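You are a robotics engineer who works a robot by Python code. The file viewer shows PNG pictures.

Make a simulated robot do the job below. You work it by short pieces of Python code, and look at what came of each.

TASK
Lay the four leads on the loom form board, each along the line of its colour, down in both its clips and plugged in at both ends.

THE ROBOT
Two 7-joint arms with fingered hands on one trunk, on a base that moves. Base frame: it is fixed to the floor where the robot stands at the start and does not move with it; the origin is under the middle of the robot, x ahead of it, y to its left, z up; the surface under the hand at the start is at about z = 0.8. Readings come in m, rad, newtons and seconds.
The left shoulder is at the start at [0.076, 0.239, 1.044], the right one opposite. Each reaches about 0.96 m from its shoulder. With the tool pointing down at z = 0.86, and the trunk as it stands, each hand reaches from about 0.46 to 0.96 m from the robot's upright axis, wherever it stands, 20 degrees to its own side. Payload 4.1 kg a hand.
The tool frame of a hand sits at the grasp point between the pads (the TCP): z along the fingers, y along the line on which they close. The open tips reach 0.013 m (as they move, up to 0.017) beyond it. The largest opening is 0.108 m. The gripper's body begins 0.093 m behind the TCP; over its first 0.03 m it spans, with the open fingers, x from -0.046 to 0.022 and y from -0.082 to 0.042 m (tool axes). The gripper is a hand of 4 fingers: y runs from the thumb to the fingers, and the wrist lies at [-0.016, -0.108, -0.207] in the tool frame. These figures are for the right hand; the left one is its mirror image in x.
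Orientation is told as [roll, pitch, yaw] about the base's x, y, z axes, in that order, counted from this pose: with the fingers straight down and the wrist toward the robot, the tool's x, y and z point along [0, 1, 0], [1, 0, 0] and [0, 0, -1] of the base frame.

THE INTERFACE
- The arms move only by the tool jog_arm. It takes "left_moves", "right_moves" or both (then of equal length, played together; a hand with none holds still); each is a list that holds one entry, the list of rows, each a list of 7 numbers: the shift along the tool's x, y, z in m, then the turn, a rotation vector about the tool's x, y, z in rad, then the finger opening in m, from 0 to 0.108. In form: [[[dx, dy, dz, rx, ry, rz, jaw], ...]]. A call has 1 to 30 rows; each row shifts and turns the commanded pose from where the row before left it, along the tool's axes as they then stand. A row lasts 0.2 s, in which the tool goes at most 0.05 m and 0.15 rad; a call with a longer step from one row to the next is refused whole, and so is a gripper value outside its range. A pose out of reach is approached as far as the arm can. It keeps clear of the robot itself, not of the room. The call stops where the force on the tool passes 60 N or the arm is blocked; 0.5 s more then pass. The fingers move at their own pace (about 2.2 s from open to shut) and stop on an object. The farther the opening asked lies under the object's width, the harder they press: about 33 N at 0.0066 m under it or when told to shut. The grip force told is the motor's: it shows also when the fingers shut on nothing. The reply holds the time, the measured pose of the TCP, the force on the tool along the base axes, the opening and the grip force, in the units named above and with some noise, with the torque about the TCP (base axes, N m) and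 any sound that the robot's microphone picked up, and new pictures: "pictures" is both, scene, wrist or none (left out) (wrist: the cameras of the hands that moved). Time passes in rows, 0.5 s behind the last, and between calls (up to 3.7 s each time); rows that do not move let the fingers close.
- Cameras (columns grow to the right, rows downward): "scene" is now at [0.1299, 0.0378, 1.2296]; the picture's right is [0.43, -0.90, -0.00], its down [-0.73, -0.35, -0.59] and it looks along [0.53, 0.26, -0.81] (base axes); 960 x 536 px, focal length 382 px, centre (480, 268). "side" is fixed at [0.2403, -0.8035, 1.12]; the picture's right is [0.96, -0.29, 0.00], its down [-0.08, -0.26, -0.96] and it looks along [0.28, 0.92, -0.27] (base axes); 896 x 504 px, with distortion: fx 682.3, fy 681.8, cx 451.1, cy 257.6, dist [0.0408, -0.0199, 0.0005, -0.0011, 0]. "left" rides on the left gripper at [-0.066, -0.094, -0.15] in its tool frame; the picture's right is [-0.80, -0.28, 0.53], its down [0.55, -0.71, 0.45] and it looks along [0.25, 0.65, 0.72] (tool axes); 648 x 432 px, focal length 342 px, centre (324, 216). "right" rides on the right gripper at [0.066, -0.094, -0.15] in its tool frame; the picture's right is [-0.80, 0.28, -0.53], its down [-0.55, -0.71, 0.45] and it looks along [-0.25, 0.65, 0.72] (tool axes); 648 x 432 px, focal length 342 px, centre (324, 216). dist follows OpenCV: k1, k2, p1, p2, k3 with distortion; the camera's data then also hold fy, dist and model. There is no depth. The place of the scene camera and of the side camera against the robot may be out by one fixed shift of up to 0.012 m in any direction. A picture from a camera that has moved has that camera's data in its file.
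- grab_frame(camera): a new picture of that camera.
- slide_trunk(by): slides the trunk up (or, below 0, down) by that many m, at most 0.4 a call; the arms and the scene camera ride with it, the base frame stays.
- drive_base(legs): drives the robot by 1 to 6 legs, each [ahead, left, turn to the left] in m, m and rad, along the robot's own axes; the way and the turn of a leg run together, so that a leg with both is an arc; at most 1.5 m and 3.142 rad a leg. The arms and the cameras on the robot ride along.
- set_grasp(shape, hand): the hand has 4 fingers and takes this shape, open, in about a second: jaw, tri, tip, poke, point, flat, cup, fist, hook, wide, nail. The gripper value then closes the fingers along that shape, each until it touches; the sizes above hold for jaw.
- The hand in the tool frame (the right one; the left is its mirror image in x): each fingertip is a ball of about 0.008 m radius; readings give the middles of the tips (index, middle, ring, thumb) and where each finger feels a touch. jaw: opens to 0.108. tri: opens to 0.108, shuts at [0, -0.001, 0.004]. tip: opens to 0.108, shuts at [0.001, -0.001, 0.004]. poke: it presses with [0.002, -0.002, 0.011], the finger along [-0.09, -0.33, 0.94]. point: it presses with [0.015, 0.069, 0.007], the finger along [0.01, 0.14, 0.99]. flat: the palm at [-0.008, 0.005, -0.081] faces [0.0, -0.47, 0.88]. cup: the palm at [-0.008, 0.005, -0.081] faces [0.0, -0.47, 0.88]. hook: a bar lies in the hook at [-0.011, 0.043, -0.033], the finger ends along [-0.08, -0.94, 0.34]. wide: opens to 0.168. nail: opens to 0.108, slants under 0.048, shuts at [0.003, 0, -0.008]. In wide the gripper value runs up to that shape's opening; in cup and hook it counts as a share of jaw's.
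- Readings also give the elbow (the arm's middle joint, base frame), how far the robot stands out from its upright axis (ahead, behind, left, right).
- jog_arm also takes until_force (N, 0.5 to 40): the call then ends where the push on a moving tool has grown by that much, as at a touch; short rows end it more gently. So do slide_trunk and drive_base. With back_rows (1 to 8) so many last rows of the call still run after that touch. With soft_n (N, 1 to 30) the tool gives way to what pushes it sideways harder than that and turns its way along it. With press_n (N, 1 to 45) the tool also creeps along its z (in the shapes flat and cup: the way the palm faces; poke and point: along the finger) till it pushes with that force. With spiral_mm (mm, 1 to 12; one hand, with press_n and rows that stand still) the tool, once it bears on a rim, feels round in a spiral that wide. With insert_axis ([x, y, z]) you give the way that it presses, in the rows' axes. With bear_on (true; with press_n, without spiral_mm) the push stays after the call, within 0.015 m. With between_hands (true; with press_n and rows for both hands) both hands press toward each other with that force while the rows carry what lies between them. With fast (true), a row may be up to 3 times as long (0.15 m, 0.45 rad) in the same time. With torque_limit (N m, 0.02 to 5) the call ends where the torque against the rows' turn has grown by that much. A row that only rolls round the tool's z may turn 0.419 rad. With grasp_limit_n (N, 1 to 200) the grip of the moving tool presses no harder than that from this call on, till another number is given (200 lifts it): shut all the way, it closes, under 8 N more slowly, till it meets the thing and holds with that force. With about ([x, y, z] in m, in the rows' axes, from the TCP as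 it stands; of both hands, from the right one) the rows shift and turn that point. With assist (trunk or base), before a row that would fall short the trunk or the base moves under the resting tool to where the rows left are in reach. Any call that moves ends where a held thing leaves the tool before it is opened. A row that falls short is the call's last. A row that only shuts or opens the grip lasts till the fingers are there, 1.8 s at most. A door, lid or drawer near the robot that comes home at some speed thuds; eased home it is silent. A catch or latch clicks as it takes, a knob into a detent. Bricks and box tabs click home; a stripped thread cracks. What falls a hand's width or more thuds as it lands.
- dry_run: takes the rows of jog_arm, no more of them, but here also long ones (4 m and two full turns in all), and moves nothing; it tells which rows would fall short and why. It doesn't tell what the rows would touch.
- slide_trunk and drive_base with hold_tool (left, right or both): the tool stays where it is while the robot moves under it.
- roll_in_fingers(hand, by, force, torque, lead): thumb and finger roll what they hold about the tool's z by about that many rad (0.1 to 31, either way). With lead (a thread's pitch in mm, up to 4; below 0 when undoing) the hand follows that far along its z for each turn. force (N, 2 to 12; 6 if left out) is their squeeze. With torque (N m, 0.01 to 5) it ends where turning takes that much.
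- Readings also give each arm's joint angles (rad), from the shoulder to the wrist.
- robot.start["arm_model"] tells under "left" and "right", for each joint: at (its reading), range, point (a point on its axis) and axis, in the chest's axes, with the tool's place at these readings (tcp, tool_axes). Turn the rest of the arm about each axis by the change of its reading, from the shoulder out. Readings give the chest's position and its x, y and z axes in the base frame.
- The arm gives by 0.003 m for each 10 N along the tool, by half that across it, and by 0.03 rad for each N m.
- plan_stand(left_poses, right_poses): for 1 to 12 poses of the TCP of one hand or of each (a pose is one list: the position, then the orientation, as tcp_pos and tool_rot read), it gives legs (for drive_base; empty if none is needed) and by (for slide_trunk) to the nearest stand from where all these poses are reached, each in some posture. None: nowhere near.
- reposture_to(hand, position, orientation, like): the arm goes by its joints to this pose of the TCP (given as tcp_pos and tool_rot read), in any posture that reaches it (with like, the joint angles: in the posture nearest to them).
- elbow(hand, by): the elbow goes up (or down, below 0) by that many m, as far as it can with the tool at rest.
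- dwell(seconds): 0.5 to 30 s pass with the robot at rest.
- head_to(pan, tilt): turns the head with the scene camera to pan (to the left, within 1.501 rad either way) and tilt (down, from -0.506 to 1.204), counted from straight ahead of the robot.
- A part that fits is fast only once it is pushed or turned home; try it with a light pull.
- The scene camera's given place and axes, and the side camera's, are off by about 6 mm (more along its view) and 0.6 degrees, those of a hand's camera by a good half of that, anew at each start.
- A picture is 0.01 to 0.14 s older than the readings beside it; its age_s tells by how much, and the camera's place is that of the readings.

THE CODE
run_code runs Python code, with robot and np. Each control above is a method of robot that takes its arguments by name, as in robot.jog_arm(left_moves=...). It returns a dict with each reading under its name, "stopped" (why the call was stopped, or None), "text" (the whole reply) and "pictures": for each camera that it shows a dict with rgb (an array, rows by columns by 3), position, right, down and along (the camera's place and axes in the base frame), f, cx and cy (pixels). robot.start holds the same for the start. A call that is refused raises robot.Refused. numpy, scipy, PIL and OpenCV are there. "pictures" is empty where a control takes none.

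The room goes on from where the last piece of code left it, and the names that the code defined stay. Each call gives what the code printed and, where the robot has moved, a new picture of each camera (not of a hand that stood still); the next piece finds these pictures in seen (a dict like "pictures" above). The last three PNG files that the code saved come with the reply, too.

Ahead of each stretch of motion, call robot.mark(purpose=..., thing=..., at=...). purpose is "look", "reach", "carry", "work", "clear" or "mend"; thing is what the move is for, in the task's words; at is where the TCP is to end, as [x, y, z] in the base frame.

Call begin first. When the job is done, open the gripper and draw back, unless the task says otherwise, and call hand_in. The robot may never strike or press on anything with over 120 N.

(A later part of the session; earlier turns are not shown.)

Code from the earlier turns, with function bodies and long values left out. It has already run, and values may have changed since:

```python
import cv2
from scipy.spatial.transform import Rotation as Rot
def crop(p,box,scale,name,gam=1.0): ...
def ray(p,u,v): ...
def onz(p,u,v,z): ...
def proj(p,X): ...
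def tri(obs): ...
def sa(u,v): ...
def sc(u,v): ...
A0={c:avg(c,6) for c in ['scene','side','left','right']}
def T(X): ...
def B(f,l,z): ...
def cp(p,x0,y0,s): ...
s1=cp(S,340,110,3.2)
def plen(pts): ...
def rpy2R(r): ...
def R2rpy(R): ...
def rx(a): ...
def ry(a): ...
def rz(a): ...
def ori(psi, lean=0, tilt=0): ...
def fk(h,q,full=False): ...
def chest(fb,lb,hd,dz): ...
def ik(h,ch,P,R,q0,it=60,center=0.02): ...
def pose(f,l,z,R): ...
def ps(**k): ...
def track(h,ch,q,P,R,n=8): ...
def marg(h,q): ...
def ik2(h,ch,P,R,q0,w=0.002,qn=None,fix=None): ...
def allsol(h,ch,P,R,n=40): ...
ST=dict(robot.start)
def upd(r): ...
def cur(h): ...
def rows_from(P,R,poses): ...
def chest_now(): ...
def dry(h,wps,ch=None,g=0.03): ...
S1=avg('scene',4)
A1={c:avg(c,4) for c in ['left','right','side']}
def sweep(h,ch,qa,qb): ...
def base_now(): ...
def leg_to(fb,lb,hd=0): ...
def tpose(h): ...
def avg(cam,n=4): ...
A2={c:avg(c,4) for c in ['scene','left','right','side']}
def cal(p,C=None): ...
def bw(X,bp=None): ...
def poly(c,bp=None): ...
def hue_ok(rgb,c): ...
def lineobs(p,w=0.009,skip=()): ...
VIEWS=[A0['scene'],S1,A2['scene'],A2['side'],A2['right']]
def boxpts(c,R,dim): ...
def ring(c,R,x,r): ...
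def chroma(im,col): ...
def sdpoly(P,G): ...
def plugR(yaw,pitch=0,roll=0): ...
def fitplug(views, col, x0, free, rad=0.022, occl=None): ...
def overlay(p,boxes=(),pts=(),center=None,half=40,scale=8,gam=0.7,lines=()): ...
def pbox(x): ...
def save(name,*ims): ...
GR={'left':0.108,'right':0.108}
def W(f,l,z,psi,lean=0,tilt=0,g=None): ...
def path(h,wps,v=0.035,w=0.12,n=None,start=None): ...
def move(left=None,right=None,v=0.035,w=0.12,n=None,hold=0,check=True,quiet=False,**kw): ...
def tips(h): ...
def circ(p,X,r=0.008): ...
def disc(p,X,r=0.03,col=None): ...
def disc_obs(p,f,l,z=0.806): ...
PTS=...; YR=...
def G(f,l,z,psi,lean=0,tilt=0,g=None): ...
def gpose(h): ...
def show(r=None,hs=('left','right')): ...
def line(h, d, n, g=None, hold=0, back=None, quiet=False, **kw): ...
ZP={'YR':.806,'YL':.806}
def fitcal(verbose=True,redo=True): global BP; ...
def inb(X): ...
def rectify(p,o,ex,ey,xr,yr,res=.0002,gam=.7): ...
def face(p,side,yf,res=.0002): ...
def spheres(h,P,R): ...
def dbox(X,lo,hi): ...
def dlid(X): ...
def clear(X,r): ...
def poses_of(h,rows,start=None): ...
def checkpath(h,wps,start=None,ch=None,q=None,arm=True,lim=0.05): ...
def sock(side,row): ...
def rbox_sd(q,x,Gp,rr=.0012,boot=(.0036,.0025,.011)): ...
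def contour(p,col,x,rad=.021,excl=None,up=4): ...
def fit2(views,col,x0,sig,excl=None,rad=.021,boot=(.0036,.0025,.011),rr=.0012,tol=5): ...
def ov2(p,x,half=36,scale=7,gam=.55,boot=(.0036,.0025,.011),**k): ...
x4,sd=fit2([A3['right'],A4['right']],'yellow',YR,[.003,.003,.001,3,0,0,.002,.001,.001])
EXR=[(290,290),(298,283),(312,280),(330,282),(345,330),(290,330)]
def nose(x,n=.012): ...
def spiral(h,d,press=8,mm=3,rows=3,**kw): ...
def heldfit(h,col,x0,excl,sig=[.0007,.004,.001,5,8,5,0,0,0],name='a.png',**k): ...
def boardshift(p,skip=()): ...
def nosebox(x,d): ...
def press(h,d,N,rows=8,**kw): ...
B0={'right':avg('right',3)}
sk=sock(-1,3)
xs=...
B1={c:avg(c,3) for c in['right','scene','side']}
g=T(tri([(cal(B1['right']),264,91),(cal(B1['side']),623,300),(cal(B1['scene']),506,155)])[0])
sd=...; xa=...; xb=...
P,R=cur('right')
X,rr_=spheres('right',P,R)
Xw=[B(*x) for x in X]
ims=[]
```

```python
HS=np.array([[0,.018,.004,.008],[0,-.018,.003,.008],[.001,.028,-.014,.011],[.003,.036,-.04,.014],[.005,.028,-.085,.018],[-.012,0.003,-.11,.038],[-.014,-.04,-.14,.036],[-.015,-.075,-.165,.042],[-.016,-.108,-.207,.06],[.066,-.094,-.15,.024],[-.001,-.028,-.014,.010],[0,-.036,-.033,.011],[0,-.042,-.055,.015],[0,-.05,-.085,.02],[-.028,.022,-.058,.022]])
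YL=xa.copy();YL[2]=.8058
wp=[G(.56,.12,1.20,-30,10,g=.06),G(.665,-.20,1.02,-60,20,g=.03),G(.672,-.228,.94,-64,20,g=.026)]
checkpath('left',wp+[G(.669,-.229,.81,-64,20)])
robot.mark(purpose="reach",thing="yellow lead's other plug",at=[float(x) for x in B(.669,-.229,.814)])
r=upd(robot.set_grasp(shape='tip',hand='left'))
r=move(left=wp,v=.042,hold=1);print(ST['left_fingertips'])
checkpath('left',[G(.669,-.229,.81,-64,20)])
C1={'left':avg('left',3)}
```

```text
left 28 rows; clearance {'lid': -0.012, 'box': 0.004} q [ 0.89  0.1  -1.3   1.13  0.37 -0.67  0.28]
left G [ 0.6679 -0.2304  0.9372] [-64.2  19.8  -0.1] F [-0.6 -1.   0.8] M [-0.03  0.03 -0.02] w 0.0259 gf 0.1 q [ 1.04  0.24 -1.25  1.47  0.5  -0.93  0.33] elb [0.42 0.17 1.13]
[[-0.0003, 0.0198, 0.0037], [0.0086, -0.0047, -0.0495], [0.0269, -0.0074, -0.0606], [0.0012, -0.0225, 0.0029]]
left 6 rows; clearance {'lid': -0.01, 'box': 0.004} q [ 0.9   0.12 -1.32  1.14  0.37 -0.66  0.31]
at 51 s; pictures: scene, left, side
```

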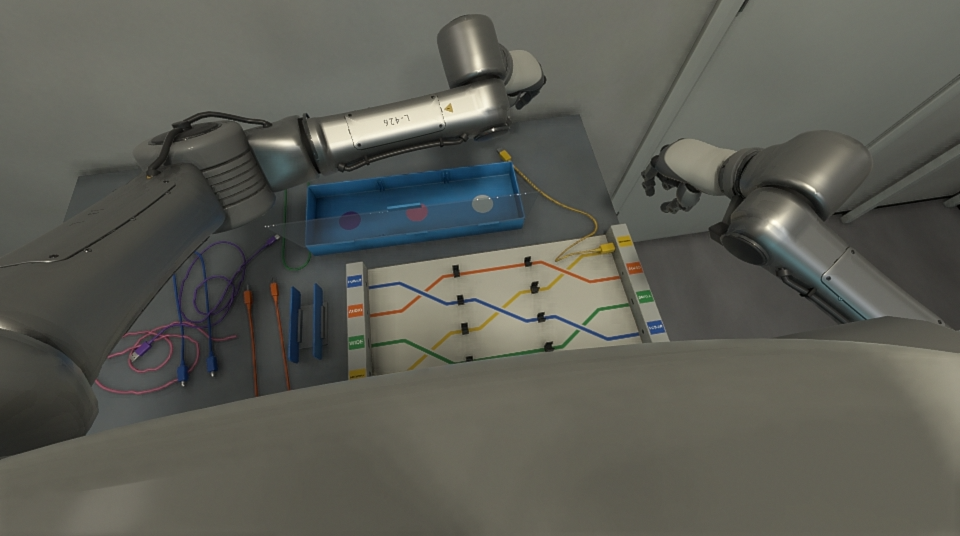

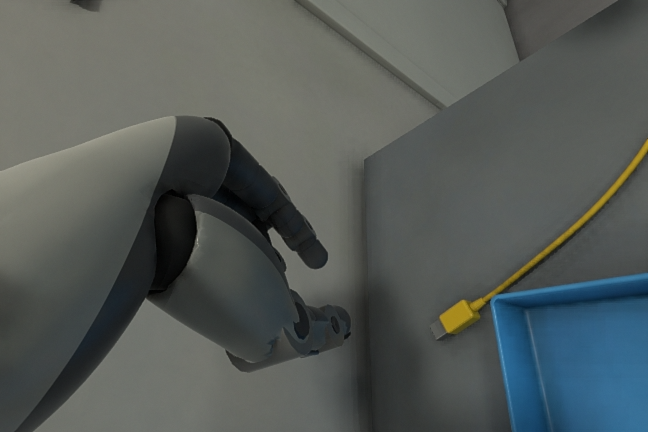

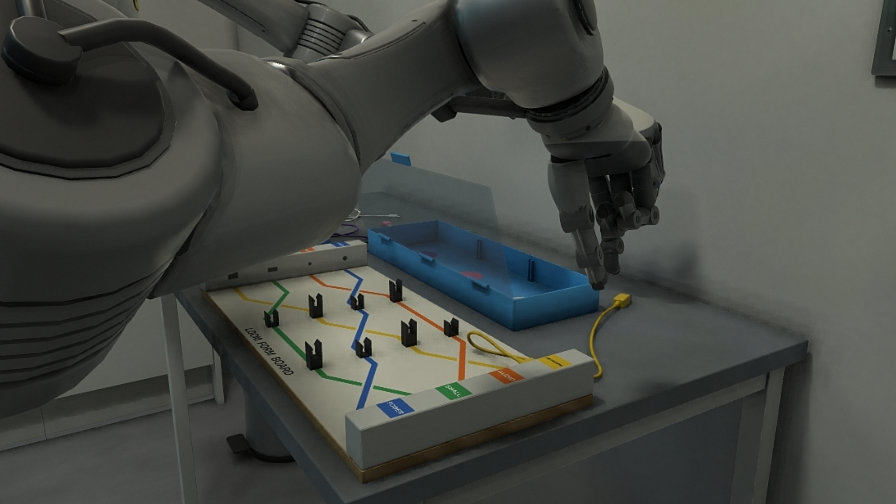

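```python
def armspheres(h,ch,q):
    c,Rc=ch;p,r,pts,ax=fk(h,q,True);pts=pts@Rc.T+c;ax=ax@Rc.T
    def closest(i,j):
        M=np.stack([ax[i],-ax[j]],1);t=np.linalg.lstsq(M,pts[j]-pts[i],rcond=None)[0];return pts[i]+t[0]*ax[i],pts[j]+t[1]*ax[j]
    e5,e4=closest(4,3);w5,w6=closest(4,5);w7,_=closest(6,5);e3,_=closest(2,3);s=np.linspace(0,1,7)[:,None]
    X=np.vstack([e5*(1-s)+w5*s,w7[None],e4[None],e3*(1-s[:4])+pts[2]*s[:4]]);r=np.r_[.068,.066,.06,.055,.055,.055,.055,.06,.075,[.075]*4]
    return T(X),r
def checkpath(h,wps,start=None,ch=None,q=None,arm=True,lim=0.05):
    ps_=poses_of(h,path(h,wps,start=start),start);m={};ch=ch or chest_now();q=np.array(ST[h+'_joint angles']) if q is None else q
    for P,R in ps_:
        X,r=spheres(h,P,R)
        for k,v in clear(X,r).items(): m[k]=min(m.get(k,9),v)
        if arm:
            q,e,pts=ik2(h,ch,P,R,q,w=.003);X,r=armspheres(h,ch,q)
            for k,v in clear(X,r).items(): m['arm-'+k]=min(m.get('arm-'+k,9),v)
    print(h,len(ps_),'rows; clearance',{k:round(v,3) for k,v in m.items() if v<lim},'q',np.round(q,2));return q
qL=np.array(ST['left_joint angles']);ch=chest_now();P,R=cur('left')
for q3 in(-1.25,-1.6,-1.9,-2.2):
    q,e,pts=ik2('left',ch,P,R,qL,w=.001,fix=(2,q3));print(q3,'elbow',np.round(pts[3],3),end=' ');checkpath('left',[G(.669,-.229,.81,-64,20)],q=q,lim=.1)
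X,r_=armspheres('left',ch,qL);p=avg('scene',1)
xl,sd=fit2([C1['left']],'yellow',YL,[.003,.003,0,3,0,0,0,0,0],tol=6);print(xl,YL)
save('a.png',overlay(p,center=B(*X[3]),half=220,scale=2,lines=[circ(p,B(*x),r) for x,r in zip(X[:9],r_)]),ov2(C1['left'],xl))
```

```text
-1.25 elbow [0.421 0.165 1.132] left 6 rows; clearance {'lid': 0.028, 'box': 0.004, 'wall': 0.069, 'arm-lid': -0.034, 'arm-box': 0.076} q [ 0.9   0.12 -1.32  1.14  0.37 -0.66  0.31]
-1.6 elbow [0.457 0.169 1.215] left 6 rows; clearance {'lid': 0.028, 'box': 0.004, 'wall': 0.069, 'arm-lid': -0.008, 'arm-box': 0.067} q [ 1.08  0.17 -1.64  1.14  0.37 -0.54  0.68]
-1.9 elbow [0.471 0.147 1.285] left 6 rows; clearance {'lid': 0.028, 'box': 0.004, 'wall': 0.069, 'arm-lid': 0.013, 'arm-box': 0.063} q [ 1.22  0.17 -1.9   1.13  0.3  -0.44  1.03]
-2.2 elbow [0.47  0.105 1.344] left 6 rows; clearance {'lid': 0.028, 'box': 0.004, 'wall': 0.069, 'arm-lid': 0.037, 'arm-box': 0.068} q [ 1.37  0.13 -2.17  1.09  0.12 -0.33  1.51]
[ 0.6725 -0.2292  0.8058 24.4604  2.2548  4.5541  0.025   0.0143  0.0117] [ 0.6688 -0.2289  0.8058 25.5903  2.2548  4.5541  0.025   0.0143  0.0117]
at 51 s; pictures: a.png
```

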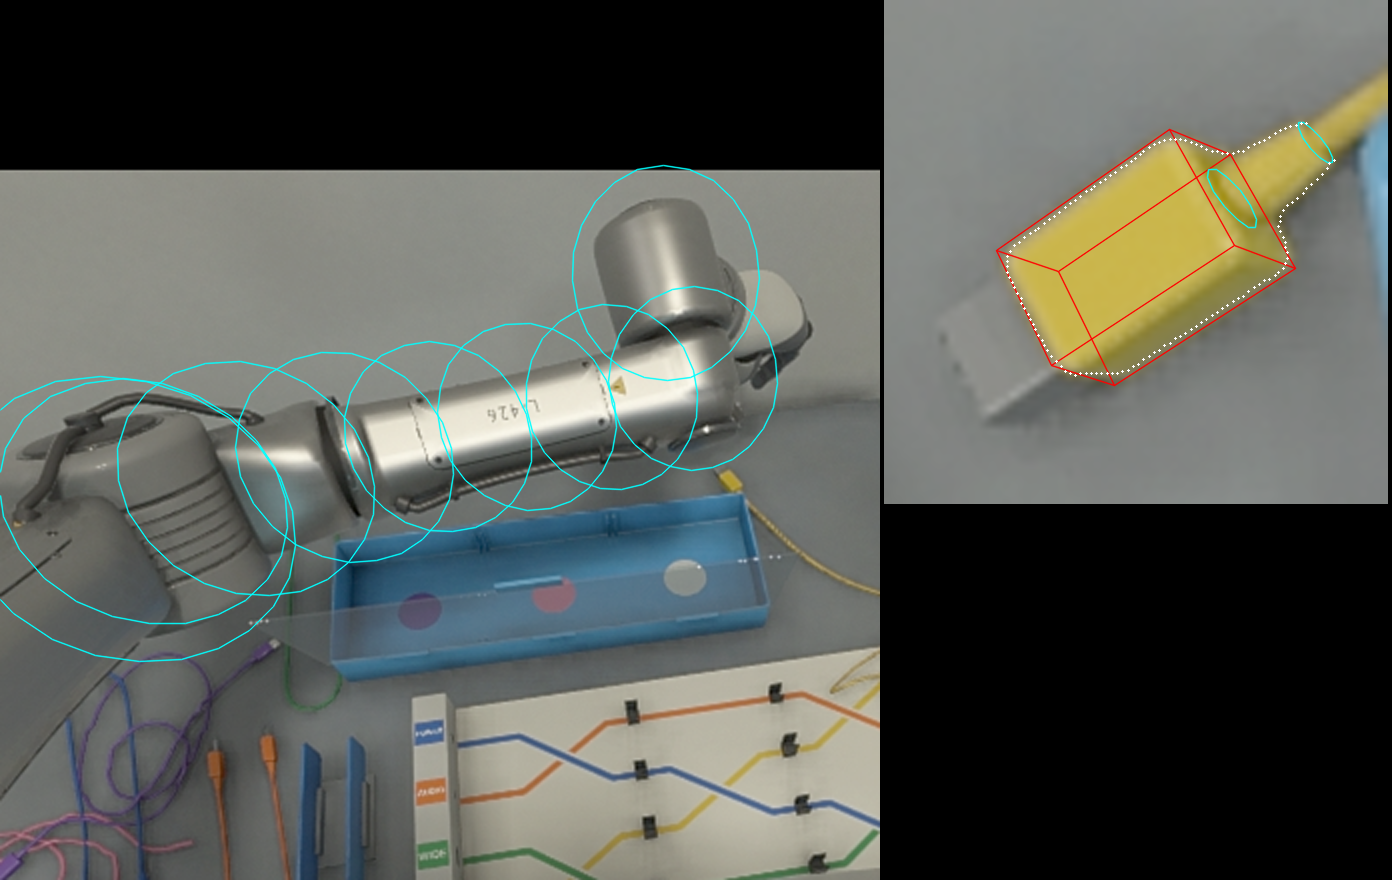

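```python
r=upd(robot.elbow(hand='left',by=0.16));show(r,('left',))
r=move(left=[G(.671,-.229,.865,-65,20,g=.025)],hold=2)
X,r_=armspheres('left',chest_now(),np.array(ST['left_joint angles']));print(clear(X,r_))
C2={'left':avg('left',3)}
def addplug(name,views,col,x,z=None,**k):
    global PTS
    PTS=[t for t in PTS if t[0]!=name]
    for p in views:
        if all(p is not v for v in VIEWS): p['obs']=[];p['keep']=True;VIEWS.append(p)
        y,_=fit2([p],col,x,[.004,.004,.004 if p['cam']=='side' else 0,0,0,0,0,0,0],tol=8 if p['cam'] in('left','right') else 3,**k);PTS.append((name,p,*proj(cal(p),B(*y[:3]))))
    if z: ZP[name]=z
YL[3:6]=[25,0,0]
addplug('YL2',[B1['right'],B1['side'],B1['scene'],C1['left'],C2['left']],'yellow',YL,.8058)
GA=np.array([.698,.202,.804,0,0,0,.024,.015,.008]);GC=np.array([.697,.249,.8035,0,0,0,.023,.012,.007]);gb=(.003,.002,.011)
vg=[A0['left'],A1['left'],A2['left']]
GA[:3]=T(onz(cal(A0['left']),454,211,.804));GC[:3]=T(onz(cal(A0['left']),427,242,.8035))
GA,_=fit2([A0['left']],'green',GA,[.003,.003,0,4,0,0,.002,.002,.001],boot=gb);GC,_=fit2([A0['left']],'green',GC,[.003,.003,0,4,0,0,.002,.002,.001],boot=gb);print(GA,GC)
addplug('GA',vg+[S1,A2['scene']],'green',GA,.804,boot=gb);addplug('GC',vg+[A0['scene'],S1,A2['scene']],'green',GC,.8035,boot=gb)
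LM=fitcal();print({k:T(v) for k,v in LM.items()})
xl,sd=fit2([C1['left'],C2['left']],'yellow',YL,[.003,.003,.0005,3,0,0,0,0,0],tol=6);print(xl);save('a.png',ov2(C1['left'],xl),ov2(C2['left'],xl))
```

```text
left G [ 0.6681 -0.2295  0.9365] [-64.   19.9  -0.2] F [-0.5 -0.6  0. ] M [-0.   -0.01  0.02] w 0.0259 gf 0.1 q [ 1.5   0.31 -1.91  1.47  0.48 -0.56  1.06] elb [0.47 0.15 1.29]
{'left_mean force': [0.08, -0.06, 0.02], 'right_mean force': [-0.12, 0.24, 0.18]}
left G [ 0.6717 -0.2284  0.8675] [-65.2  20.2  -0.1] F [-0.4  0.6  0.2] M [-0.05  0.02  0.  ] w 0.0259 gf 0.0 q [ 1.36  0.24 -1.91  1.31  0.38 -0.49  1.04] elb [0.46 0.14 1.23]
{'lid': 0.033674500054876634, 'box': 0.12290067246027642, 'wall': 0.14425868863423424, 'Lblk': 0.21319725195150913, 'Rblk': 0.28095404021655057, 'div': 0.2421015329900001, 'sw': 0.27341976809576995}
[0.7043 0.1986 0.804  1.3051 0.     0.     0.0249 0.0153 0.0081] [0.7029 0.2473 0.8035 1.2502 0.     0.     0.025  0.0126 0.0072]
n/res [(310, 0.05), (290, 0.04), (259, 0.04), (188, 0.04), (127, 0.04), (44, 0.07), (45, 0.1), (15, 0.07)]
BP [ 0.323  -0.1525  0.812   0.0012  0.0546  0.1749  0.068   0.026 ] sd [0.0004 0.0004 0.0005 0.0015]
scene [0.0006 0.0055 0.0129 0.0066 0.0027 0.0009]
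side [-0.003   0.0065 -0.001  -0.0044  0.0041 -0.0021]
left [ 0.0014  0.0011  0.0003 -0.0019  0.0025 -0.0008]
right [-0.0007  0.0034 -0.0005  0.0019  0.0062  0.0056]
pt rms 0.16 max 0.90 pv max [0.0006 0.0003 0.0004 0.0008 0.0009 0.0007]
{'GA': array([0.7011, 0.1987, 0.804 ]), 'GC': array([0.7   , 0.2469, 0.8034]), 'YL': array([ 0.6922, -0.2425,  0.8062]), 'YL2': array([ 0.6708, -0.2277,  0.8058]), 'YR': array([ 0.714 , -0.2851,  0.806 ]), 'purple': array([0.5609, 0.1129, 0.8036])}
[ 0.6696 -0.2278  0.8067 23.422   0.      0.      0.025   0.0143  0.0117]
at 54 s; pictures: scene, left, side, a.png
```

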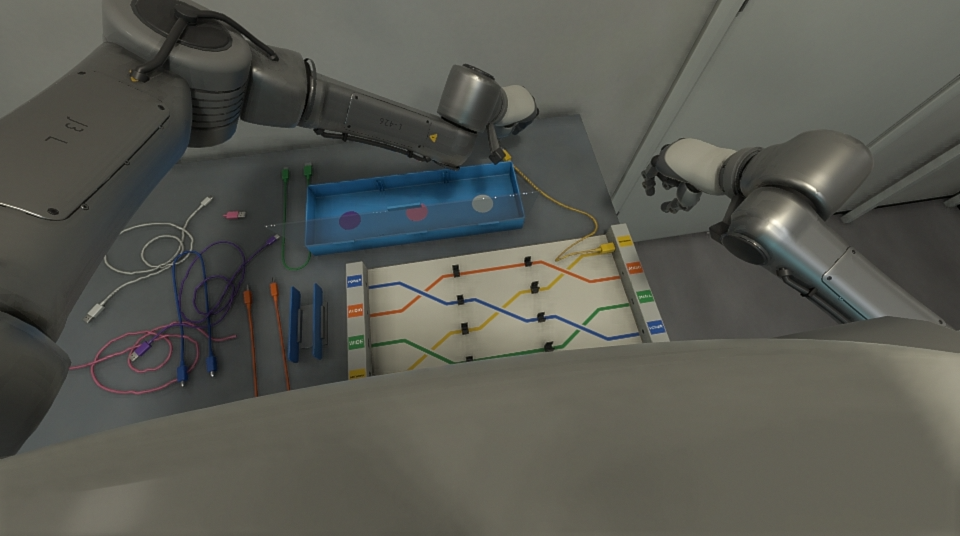

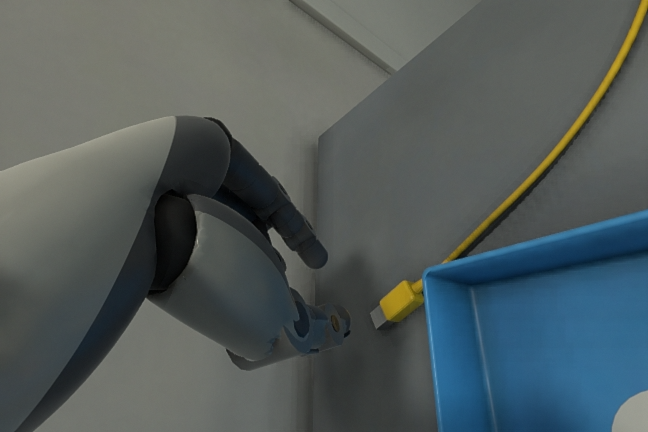

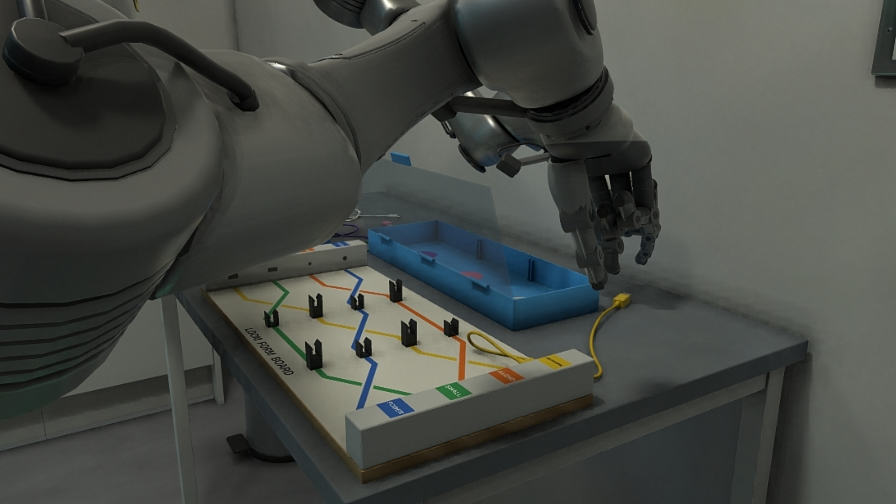

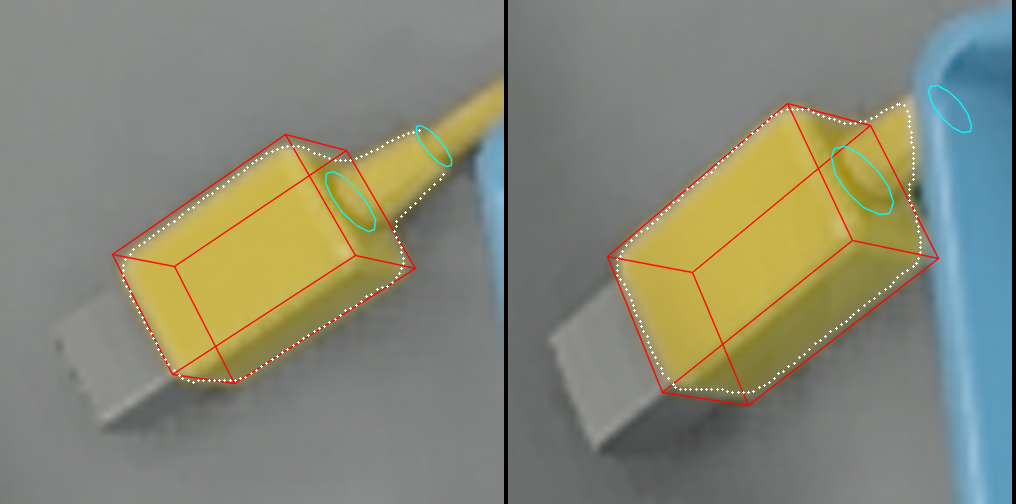

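```python
CMD={}
def cmdpose(h): return CMD.get(h) or cur(h)
def after(h,rows,start,r,reset=False):
    if r.get('stopped') or reset: CMD[h]=None;return
    P,R=poses_of(h,rows,start)[-1];p,m=cur(h)
    if np.linalg.norm(ST[h+'_wrist_force'])<1.8:
        k=.35;P=P+k*(p-P);R=R@Rot.from_rotvec(k*Rot.from_matrix(R.T@m).as_rotvec()).as_matrix()
    CMD[h]=(P,R)
def move(left=None,right=None,v=0.035,w=0.12,n=None,hold=0,check=True,quiet=False,**kw):
    hs={h:x for h,x in(('left',left),('right',right)) if x};st={h:cmdpose(h) for h in hs}
    N=max(len(path(h,x,v,w,n,st[h])) for h,x in hs.items());rows={h:path(h,x,v,w,N,st[h]) for h,x in hs.items()}
    for h in rows: rows[h]+=[[0.]*6+[rows[h][-1][6]]]*hold
    N+=hold;assert N<=30,N
    a={h+'_moves':[x] for h,x in rows.items()}
    if check:
        d=robot.dry_run(**a)
        if 'fall short' in d['text']: print(d['text'][:400]);raise RuntimeError('would fall short')
    r=upd(robot.jog_arm(**a,**kw))
    for h in rows: GR[h]=rows[h][-1][6];after(h,rows[h],st[h],r,'press_n' in kw or 'soft_n' in kw or 'assist' in kw)
    if not quiet: show(r,tuple(hs))
    return r
def line(h,d,n,g=None,hold=0,back=None,quiet=False,**kw):
    st=cmdpose(h);P,R=st;g=GR[h] if g is None else g;v=R.T@B(*d)/n
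    rows=[[float(x) for x in v]+[0.,0.,0.,float(g)]]*n+[[0.]*6+[float(g)]]*hold
    if back is not None: rows+=[[float(x) for x in R.T@B(*back)]+[0.,0.,0.,float(g)]];kw['back_rows']=1
    r=upd(robot.jog_arm(**{h+'_moves':[rows]},**kw));GR[h]=g;after(h,rows,st,r,'press_n' in kw or 'soft_n' in kw)
    if not quiet: show(r,(h,))
    return r
def show(r=None,hs=('left','right')):
    if r is not None:
        ex={k:v for k,v in r.items() if k not in robot.start and k not in('pictures','text') and 'allow a turn' not in k and not k.startswith('stopped in') and not(k.endswith('mean force') )}
        if r.get('stopped'): print('STOPPED',r['stopped'][:95])
        if ex: print(ex)
    for h in hs:
        p,a=gpose(h);F=r[h+'_mean force'] if r is not None and h+'_mean force' in r else ST[h+'_wrist_force']
        print(h,'G',p,np.round(a,1),'F',np.round(T(F),1),'w',ST[h+'_gripper_width'],'gf',ST[h+'_grasp_force'],'q',np.round(ST[h+'_joint angles'],2),'elb',np.round(T(ST[h+'_elbow']),2))
CMD['left']=G(.6712,-.2288,.8655,-65,20)[:2]
r=move(left=[G(.6690,-.2292,.8155,-66,20)],v=.02,hold=1)
r=line('left',(0,0,-.008),8,until_force=2.5)
C3={'left':avg('left',2)}
r=line('left',(0,0,0.0004),1,g=0.005,hold=2);print(ST['left_fingertips'])
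C4={'left':avg('left',3)};crop(C4['left'],(270,210,400,340),6,'a.png',.55)
```

```text
left G [ 0.6703 -0.2286  0.8182] [-66.1  20.1   0.1] F [-0.1 -1.1  0.1] w 0.0259 gf 0.1 q [ 1.24  0.19 -1.9   1.16  0.3  -0.43  1.01] elb [0.44 0.13 1.18]
STOPPED stopped in row 8 (left hand): the force on the tool changed by as much as was asked; the comman
{'left_touch': [None, None, None, [-0.0031, -0.0241, 0.0127]]}
left G [ 0.6696 -0.2268  0.8112] [-66.1  20.2   0.1] F [-0.4 -0.2  0.7] w 0.0265 gf 0.1 q [ 1.23  0.19 -1.89  1.14  0.3  -0.42  1.  ] elb [0.44 0.13 1.17]
{'left_touch': [[-0.0007, 0.0074, 0.0027], None, None, [0.0004, -0.0073, 0.003]]}
left G [ 0.6697 -0.2278  0.8112] [-66.1  20.2   0.1] F [-0.  -0.2 -0.2] w 0.0147 gf 15.3 q [ 1.23  0.19 -1.89  1.15  0.29 -0.42  1.  ] elb [0.44 0.13 1.17]
[[-0.0015, 0.0122, 0.0026], [0.0091, -0.0039, -0.0603], [0.0274, -0.0046, -0.068], [-0.0002, -0.0126, 0.0015]]
at 59 s; pictures: scene, left, side, a.png
```

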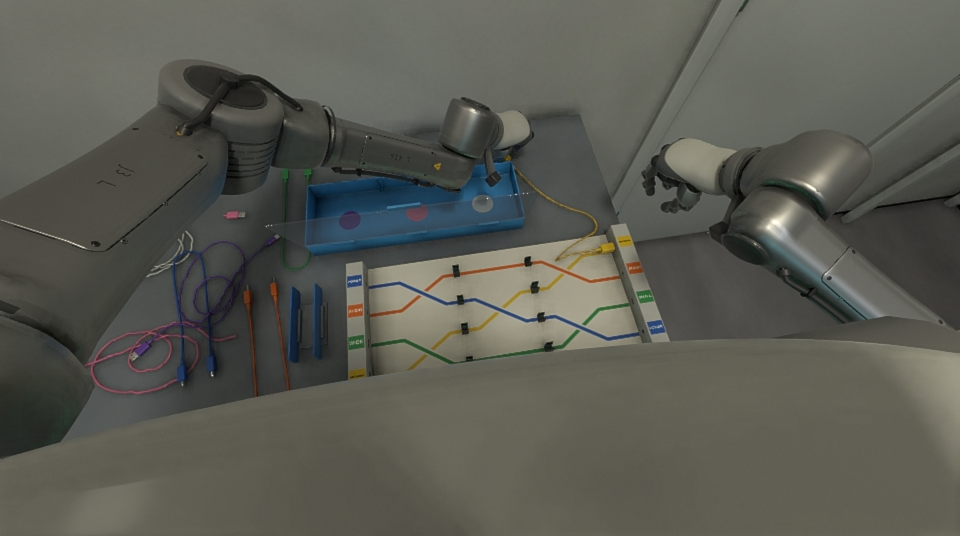

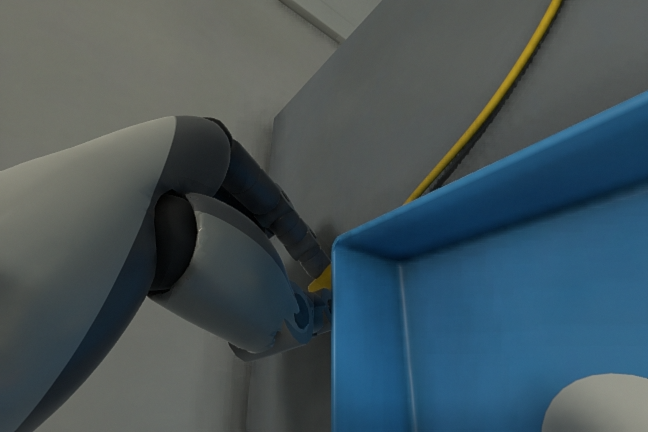

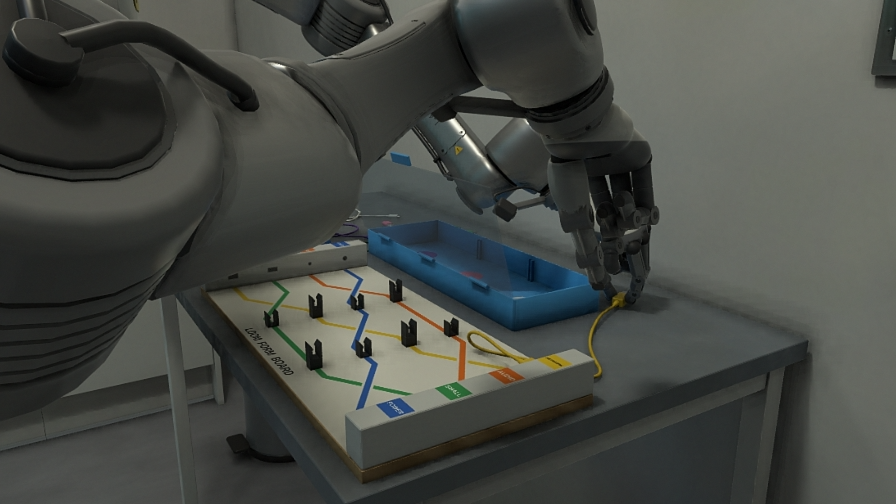

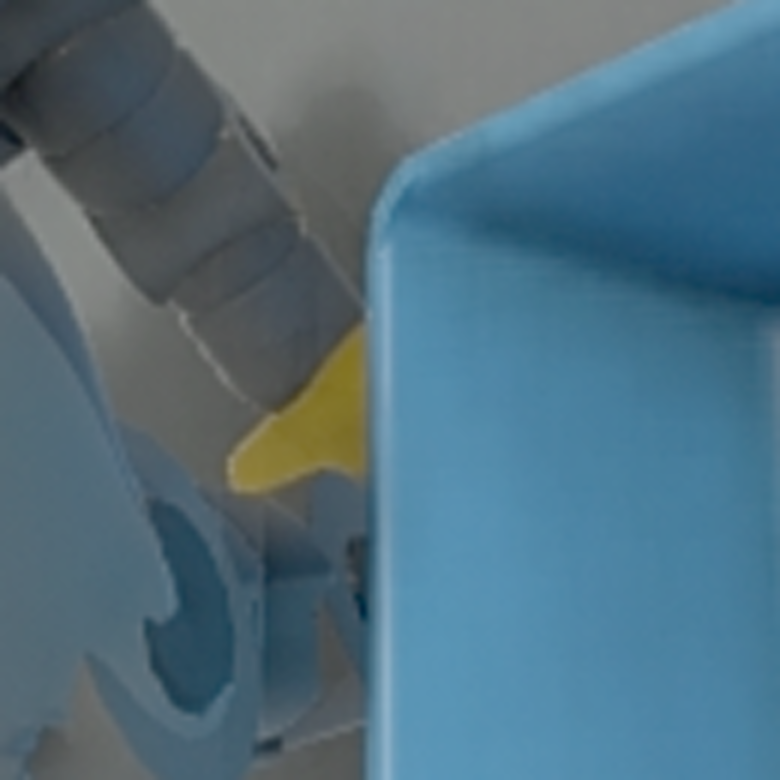

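```python
robot.mark(purpose="carry",thing="yellow lead",at=[float(x) for x in B(.24,.05,.87)])
r=move(left=[G(.6697,-.2285,.825,-66,20),G(.668,-.235,.875,-66,20)],v=.015,hold=1);print(ST['left_fingertips'])
EXL=[(648-u,v) for u,v in EXR]
gp,ga=gpose('left');xh,p=heldfit('left','yellow',[gp[0],gp[1],gp[2]-.005,24,0,0,*x4[6:9]],EXL,sig=[.002,.002,.001,5,8,8,0,0,0]);print(xh[:3]-gp)
pr=avg('right',3);save('b.png',ov2(pr,xh,half=26,scale=12),ov2(avg('side',3),xh,half=26,scale=12))
```

```text
{'left_touch': [[-0.0004, 0.0071, 0.0033], None, None, [0.0004, -0.008, 0.0032]]}
left G [ 0.6677 -0.2359  0.8738] [-66.1  19.6  -0.2] F [-0.1  0.7  0.6] w 0.0142 gf 14.5 q [ 1.36  0.24 -1.89  1.32  0.42 -0.49  0.99] elb [0.46 0.14 1.23]
[[-0.0015, 0.0122, 0.0026], [0.0093, -0.0036, -0.0623], [0.0275, -0.0057, -0.0711], [-0.0002, -0.0126, 0.0015]]
plug [ 0.6704 -0.2371  0.8699 22.8475  1.3466 -2.8227] front [ 0.6819 -0.2322  0.8702]
[ 0.0027 -0.0012 -0.0039]
at 62 s; pictures: scene, left, side, a.png, b.png
```

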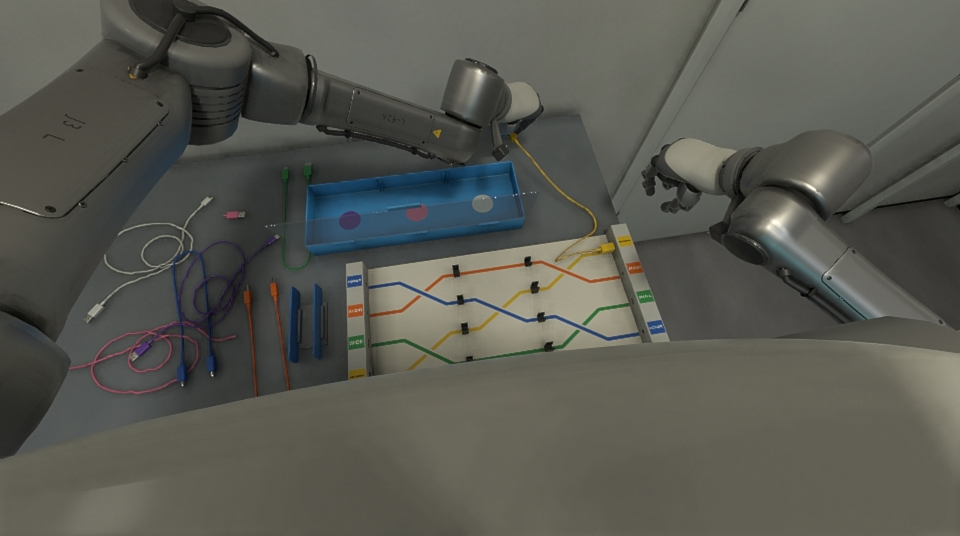

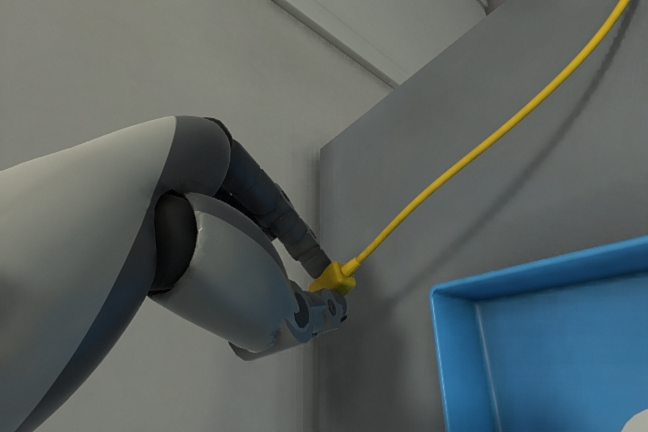

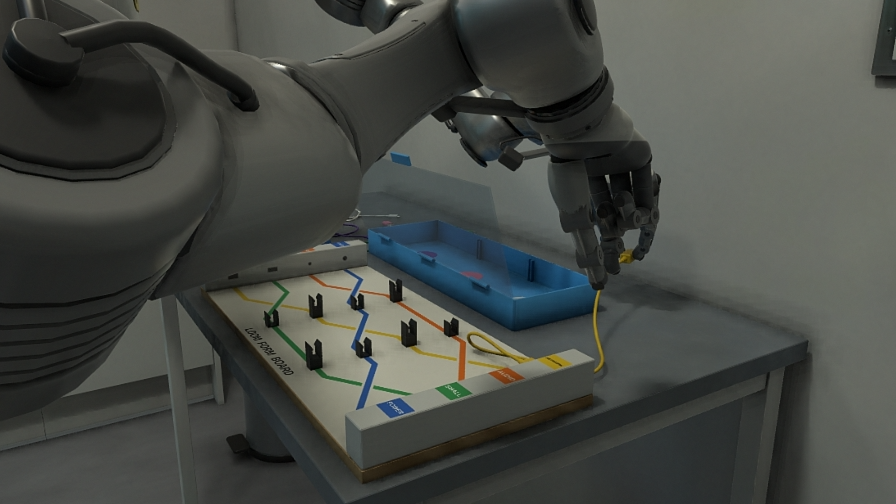

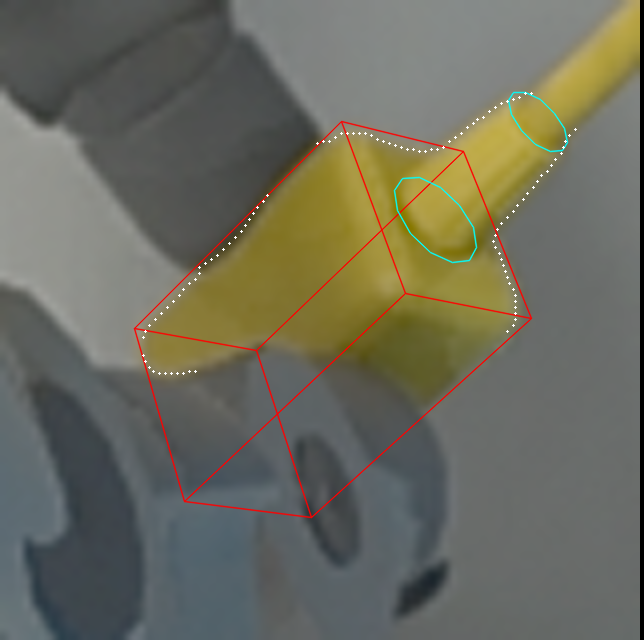

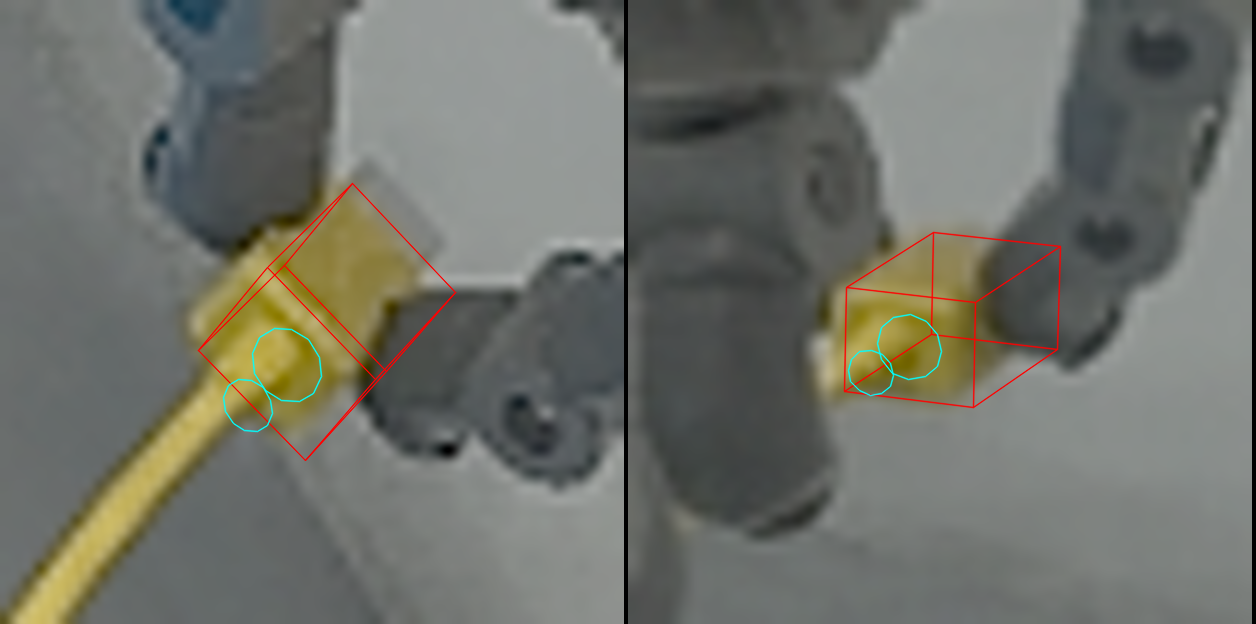

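```python
ps_=avg('side',3)
xh,sd=fit2([p,pr],'yellow',xh+np.r_[0,.001,0,0,0,0,0,0,0],[.002,.002,.002,5,8,8,0,0,0],tol=4) if False else (xh,None)
p['excl']=EXL;xh,sd=fit2([p,pr],'yellow',[gp[0],gp[1],gp[2]-.004,24,0,0,*x4[6:9]],[.002,.002,.002,5,8,8,0,0,0],tol=3);print(xh,sd[:6],xh[:3]-gp)
def inhand(h,x): P,R=cur(h);return R.T@(B(*x[:3])-P),R.T@plugR(*x[3:6])
HL=inhand('left',xh);print(HL)
ye=[(1135,212),(1200,295),(1290,395),(1380,495),(1430,545),(1475,560),(1515,553),(1526,530),(1505,497),(1430,425),(1330,325),(1260,255),(1215,200)]
Y=np.array([onz(cal(A0['scene']),*s1(*q)[1:],0.8025) for q in ye]);print('cord',plen(Y),T(Y[[0,-1]]),YR[:2],T(LM['YL']))
wp=[G(.655,-.235,.98,-62,20),G(.62,-.20,1.13,-48,20)]
checkpath('left',wp)
r=move(left=wp)
r=upd(robot.drive_base(legs=[leg_to(-0.19,-0.15)]));CMD={};show(r);print(base_now())
r=upd(robot.head_to(pan=0.0,tilt=0.98))
```

```text
[ 0.668  -0.2357  0.871  24.2396 -1.5407  5.6628  0.025   0.0143  0.0117] [0.0004 0.0002 0.0004 1.1411 1.1412 2.7022] [ 0.0003  0.0002 -0.0029]
(array([-0.0007, -0.0002,  0.0068]), array([[ 0.933 ,  0.0294,  0.3588],
       [-0.0302, -0.9868,  0.1593],
       [ 0.3587, -0.1595, -0.9197]]))
cord 0.48038037161044805 [[ 0.6862 -0.2551  0.8025]
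 [ 0.7035 -0.2972  0.8025]] [ 0.7139 -0.285 ] [ 0.6922 -0.2425  0.8062]
left 10 rows; clearance {'lid': 0.048, 'box': 0.045, 'arm-lid': 0.041} q [ 1.81  0.51 -1.75  1.91  0.81 -0.98  1.21]
{'left_touch': [[-0.0003, 0.008, 0.003], None, None, [0.0002, -0.0072, 0.0031]]}
left G [ 0.6206 -0.2003  1.1304] [-47.7  19.9   0.1] F [ 0.1 -0.  -0.4] w 0.0117 gf 14.5 q [ 1.83  0.51 -1.76  1.92  0.81 -0.98  1.23] elb [0.46 0.18 1.44]
{'left_touch': [[-0.0012, 0.0077, 0.0027], None, None, [0.0, -0.0066, 0.0026]]}
left G [ 0.4346 -0.2807  1.1307] [-47.2  20.1   0.1] F [ 0.8 -0.  -0.4] w 0.0145 gf 14.5 q [ 1.83  0.51 -1.76  1.92  0.81 -0.98  1.23] elb [0.27 0.1  1.44]
right G [ 0.2452 -0.5133  0.9384] [ 25.6 -10.1  -0. ] F [-0.4  0.6 -0.4] w 0.0204 gf 0.0 q [-0.26  0.92 -0.19  2.45  0.48 -1.12  0.24] elb [-0.18 -0.69  1.08]
(array([-0.1893, -0.1497]), np.float64(-0.24580154708551233))
at 68 s; pictures: scene, right, left, side
```

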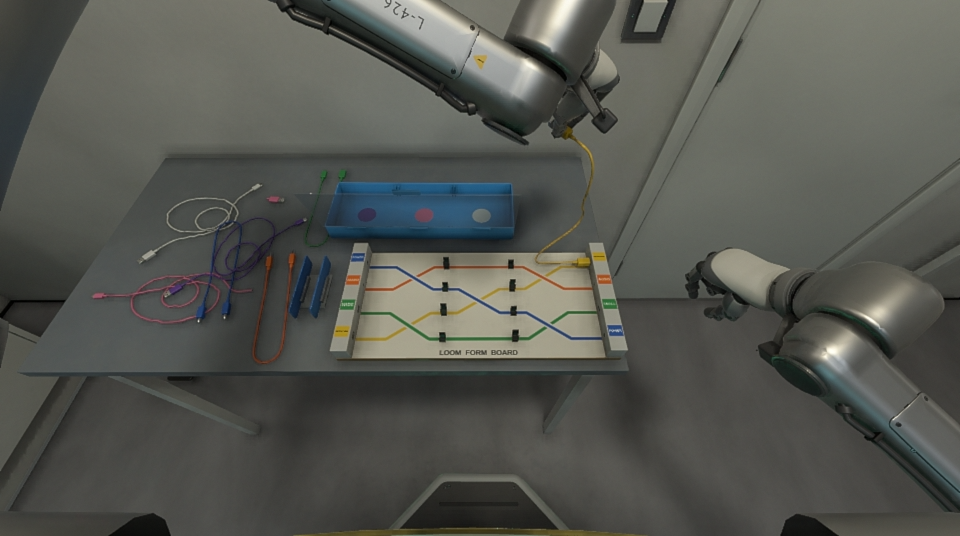

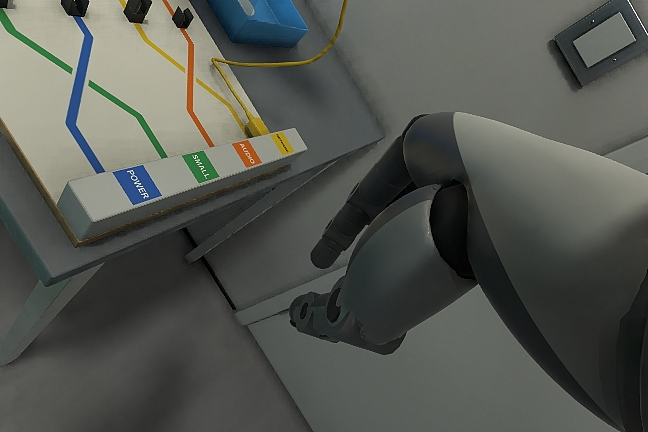

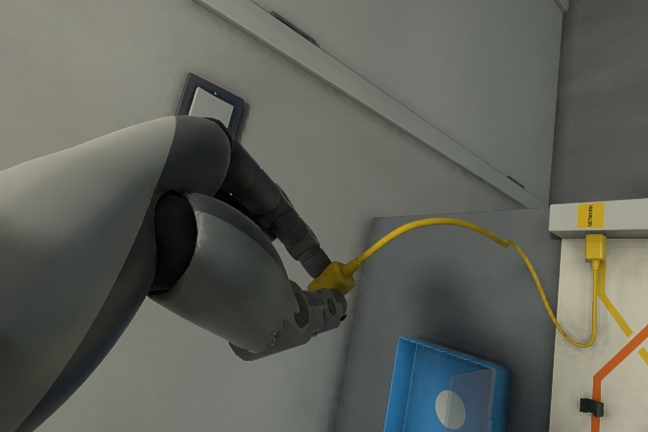

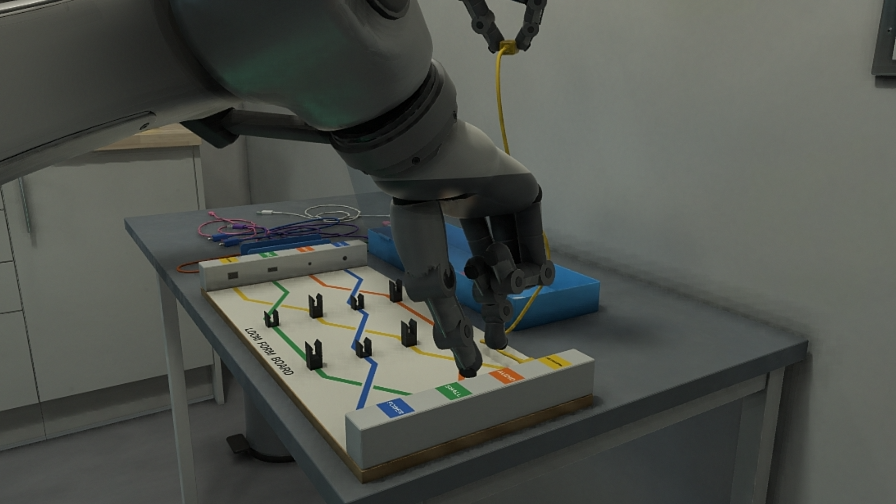

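```python
D1={c:avg(c,3) for c in['scene','left','right']}
for c in D1: D1[c]['skip']=('yellow',) if c!='scene' else ()
for v in VIEWS: v['keep']=True
VIEWS+=list(D1.values());LM=fitcal()
def clip(side,row): return T(bw([(row-1.5)*.055,side*.068,0]))
print(clip(-1,2),clip(1,1))
wl=[G(.36,-.14,1.10,-15,26),G(.245,.05,.965,14,32)]
wr=[G(.29,-.40,.95,18,5),G(.345,-.255,.925,14,20,g=.02)]
checkpath('left',wl);checkpath('right',wr)
r=move(left=wl,right=wr,hold=1)
D2={c:avg(c,3) for c in['left','right','side']}
```

```text
n/res [(310, 0.05), (290, 0.04), (259, 0.04), (188, 0.04), (127, 0.04), (44, 0.07), (45, 0.09), (15, 0.07), (298, 0.04), (8, 0.05), (81, 0.05)]
BP [ 0.3228 -0.1524  0.812   0.0012  0.0546  0.1749  0.0681  0.026 ] sd [0.0004 0.0004 0.0005 0.0012]
scene [0.0006 0.0057 0.0124 0.0066 0.0025 0.0011]
side [-0.0032  0.0065 -0.0015 -0.0044  0.0043 -0.0022]
left [ 0.001   0.0016  0.0002 -0.001   0.0026  0.0005]
right [-0.0006  0.0035 -0.0009  0.0025  0.0067  0.0058]
pt rms 0.16 max 0.88 pv max [0.0007 0.0003 0.0004 0.0007 0.0009 0.0007]
[ 0.3504 -0.2204  0.812 ] [ 0.2952 -0.0845  0.812 ]
left 15 rows; clearance {} q [ 1.44  0.69 -2.07  2.48  0.78 -1.98  2.29]
right 10 rows; clearance {} q [ 0.19  0.39 -0.51  2.18  0.37 -1.32  0.67]
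{'left_touch': [[-0.0007, 0.0077, 0.0028], None, None, [0.0005, -0.0069, 0.0033]]}
left G [0.2453 0.0499 0.9675] [13.7 32.1  0.2] F [-0.6  0.1 -0.4] w 0.0131 gf 15.0 q [ 1.59  0.62 -2.18  2.51  0.86 -1.87  2.4 ] elb [0.27 0.18 1.34]
right G [ 0.3454 -0.2534  0.927 ] [14.  20.1 -0. ] F [-0.5 -0.6 -0.4] w 0.0204 gf 0.0 q [ 0.19  0.41 -0.51  2.2   0.38 -1.32  0.68] elb [-0.01 -0.53  0.96]
at 72 s; pictures: scene, right, left, side
```

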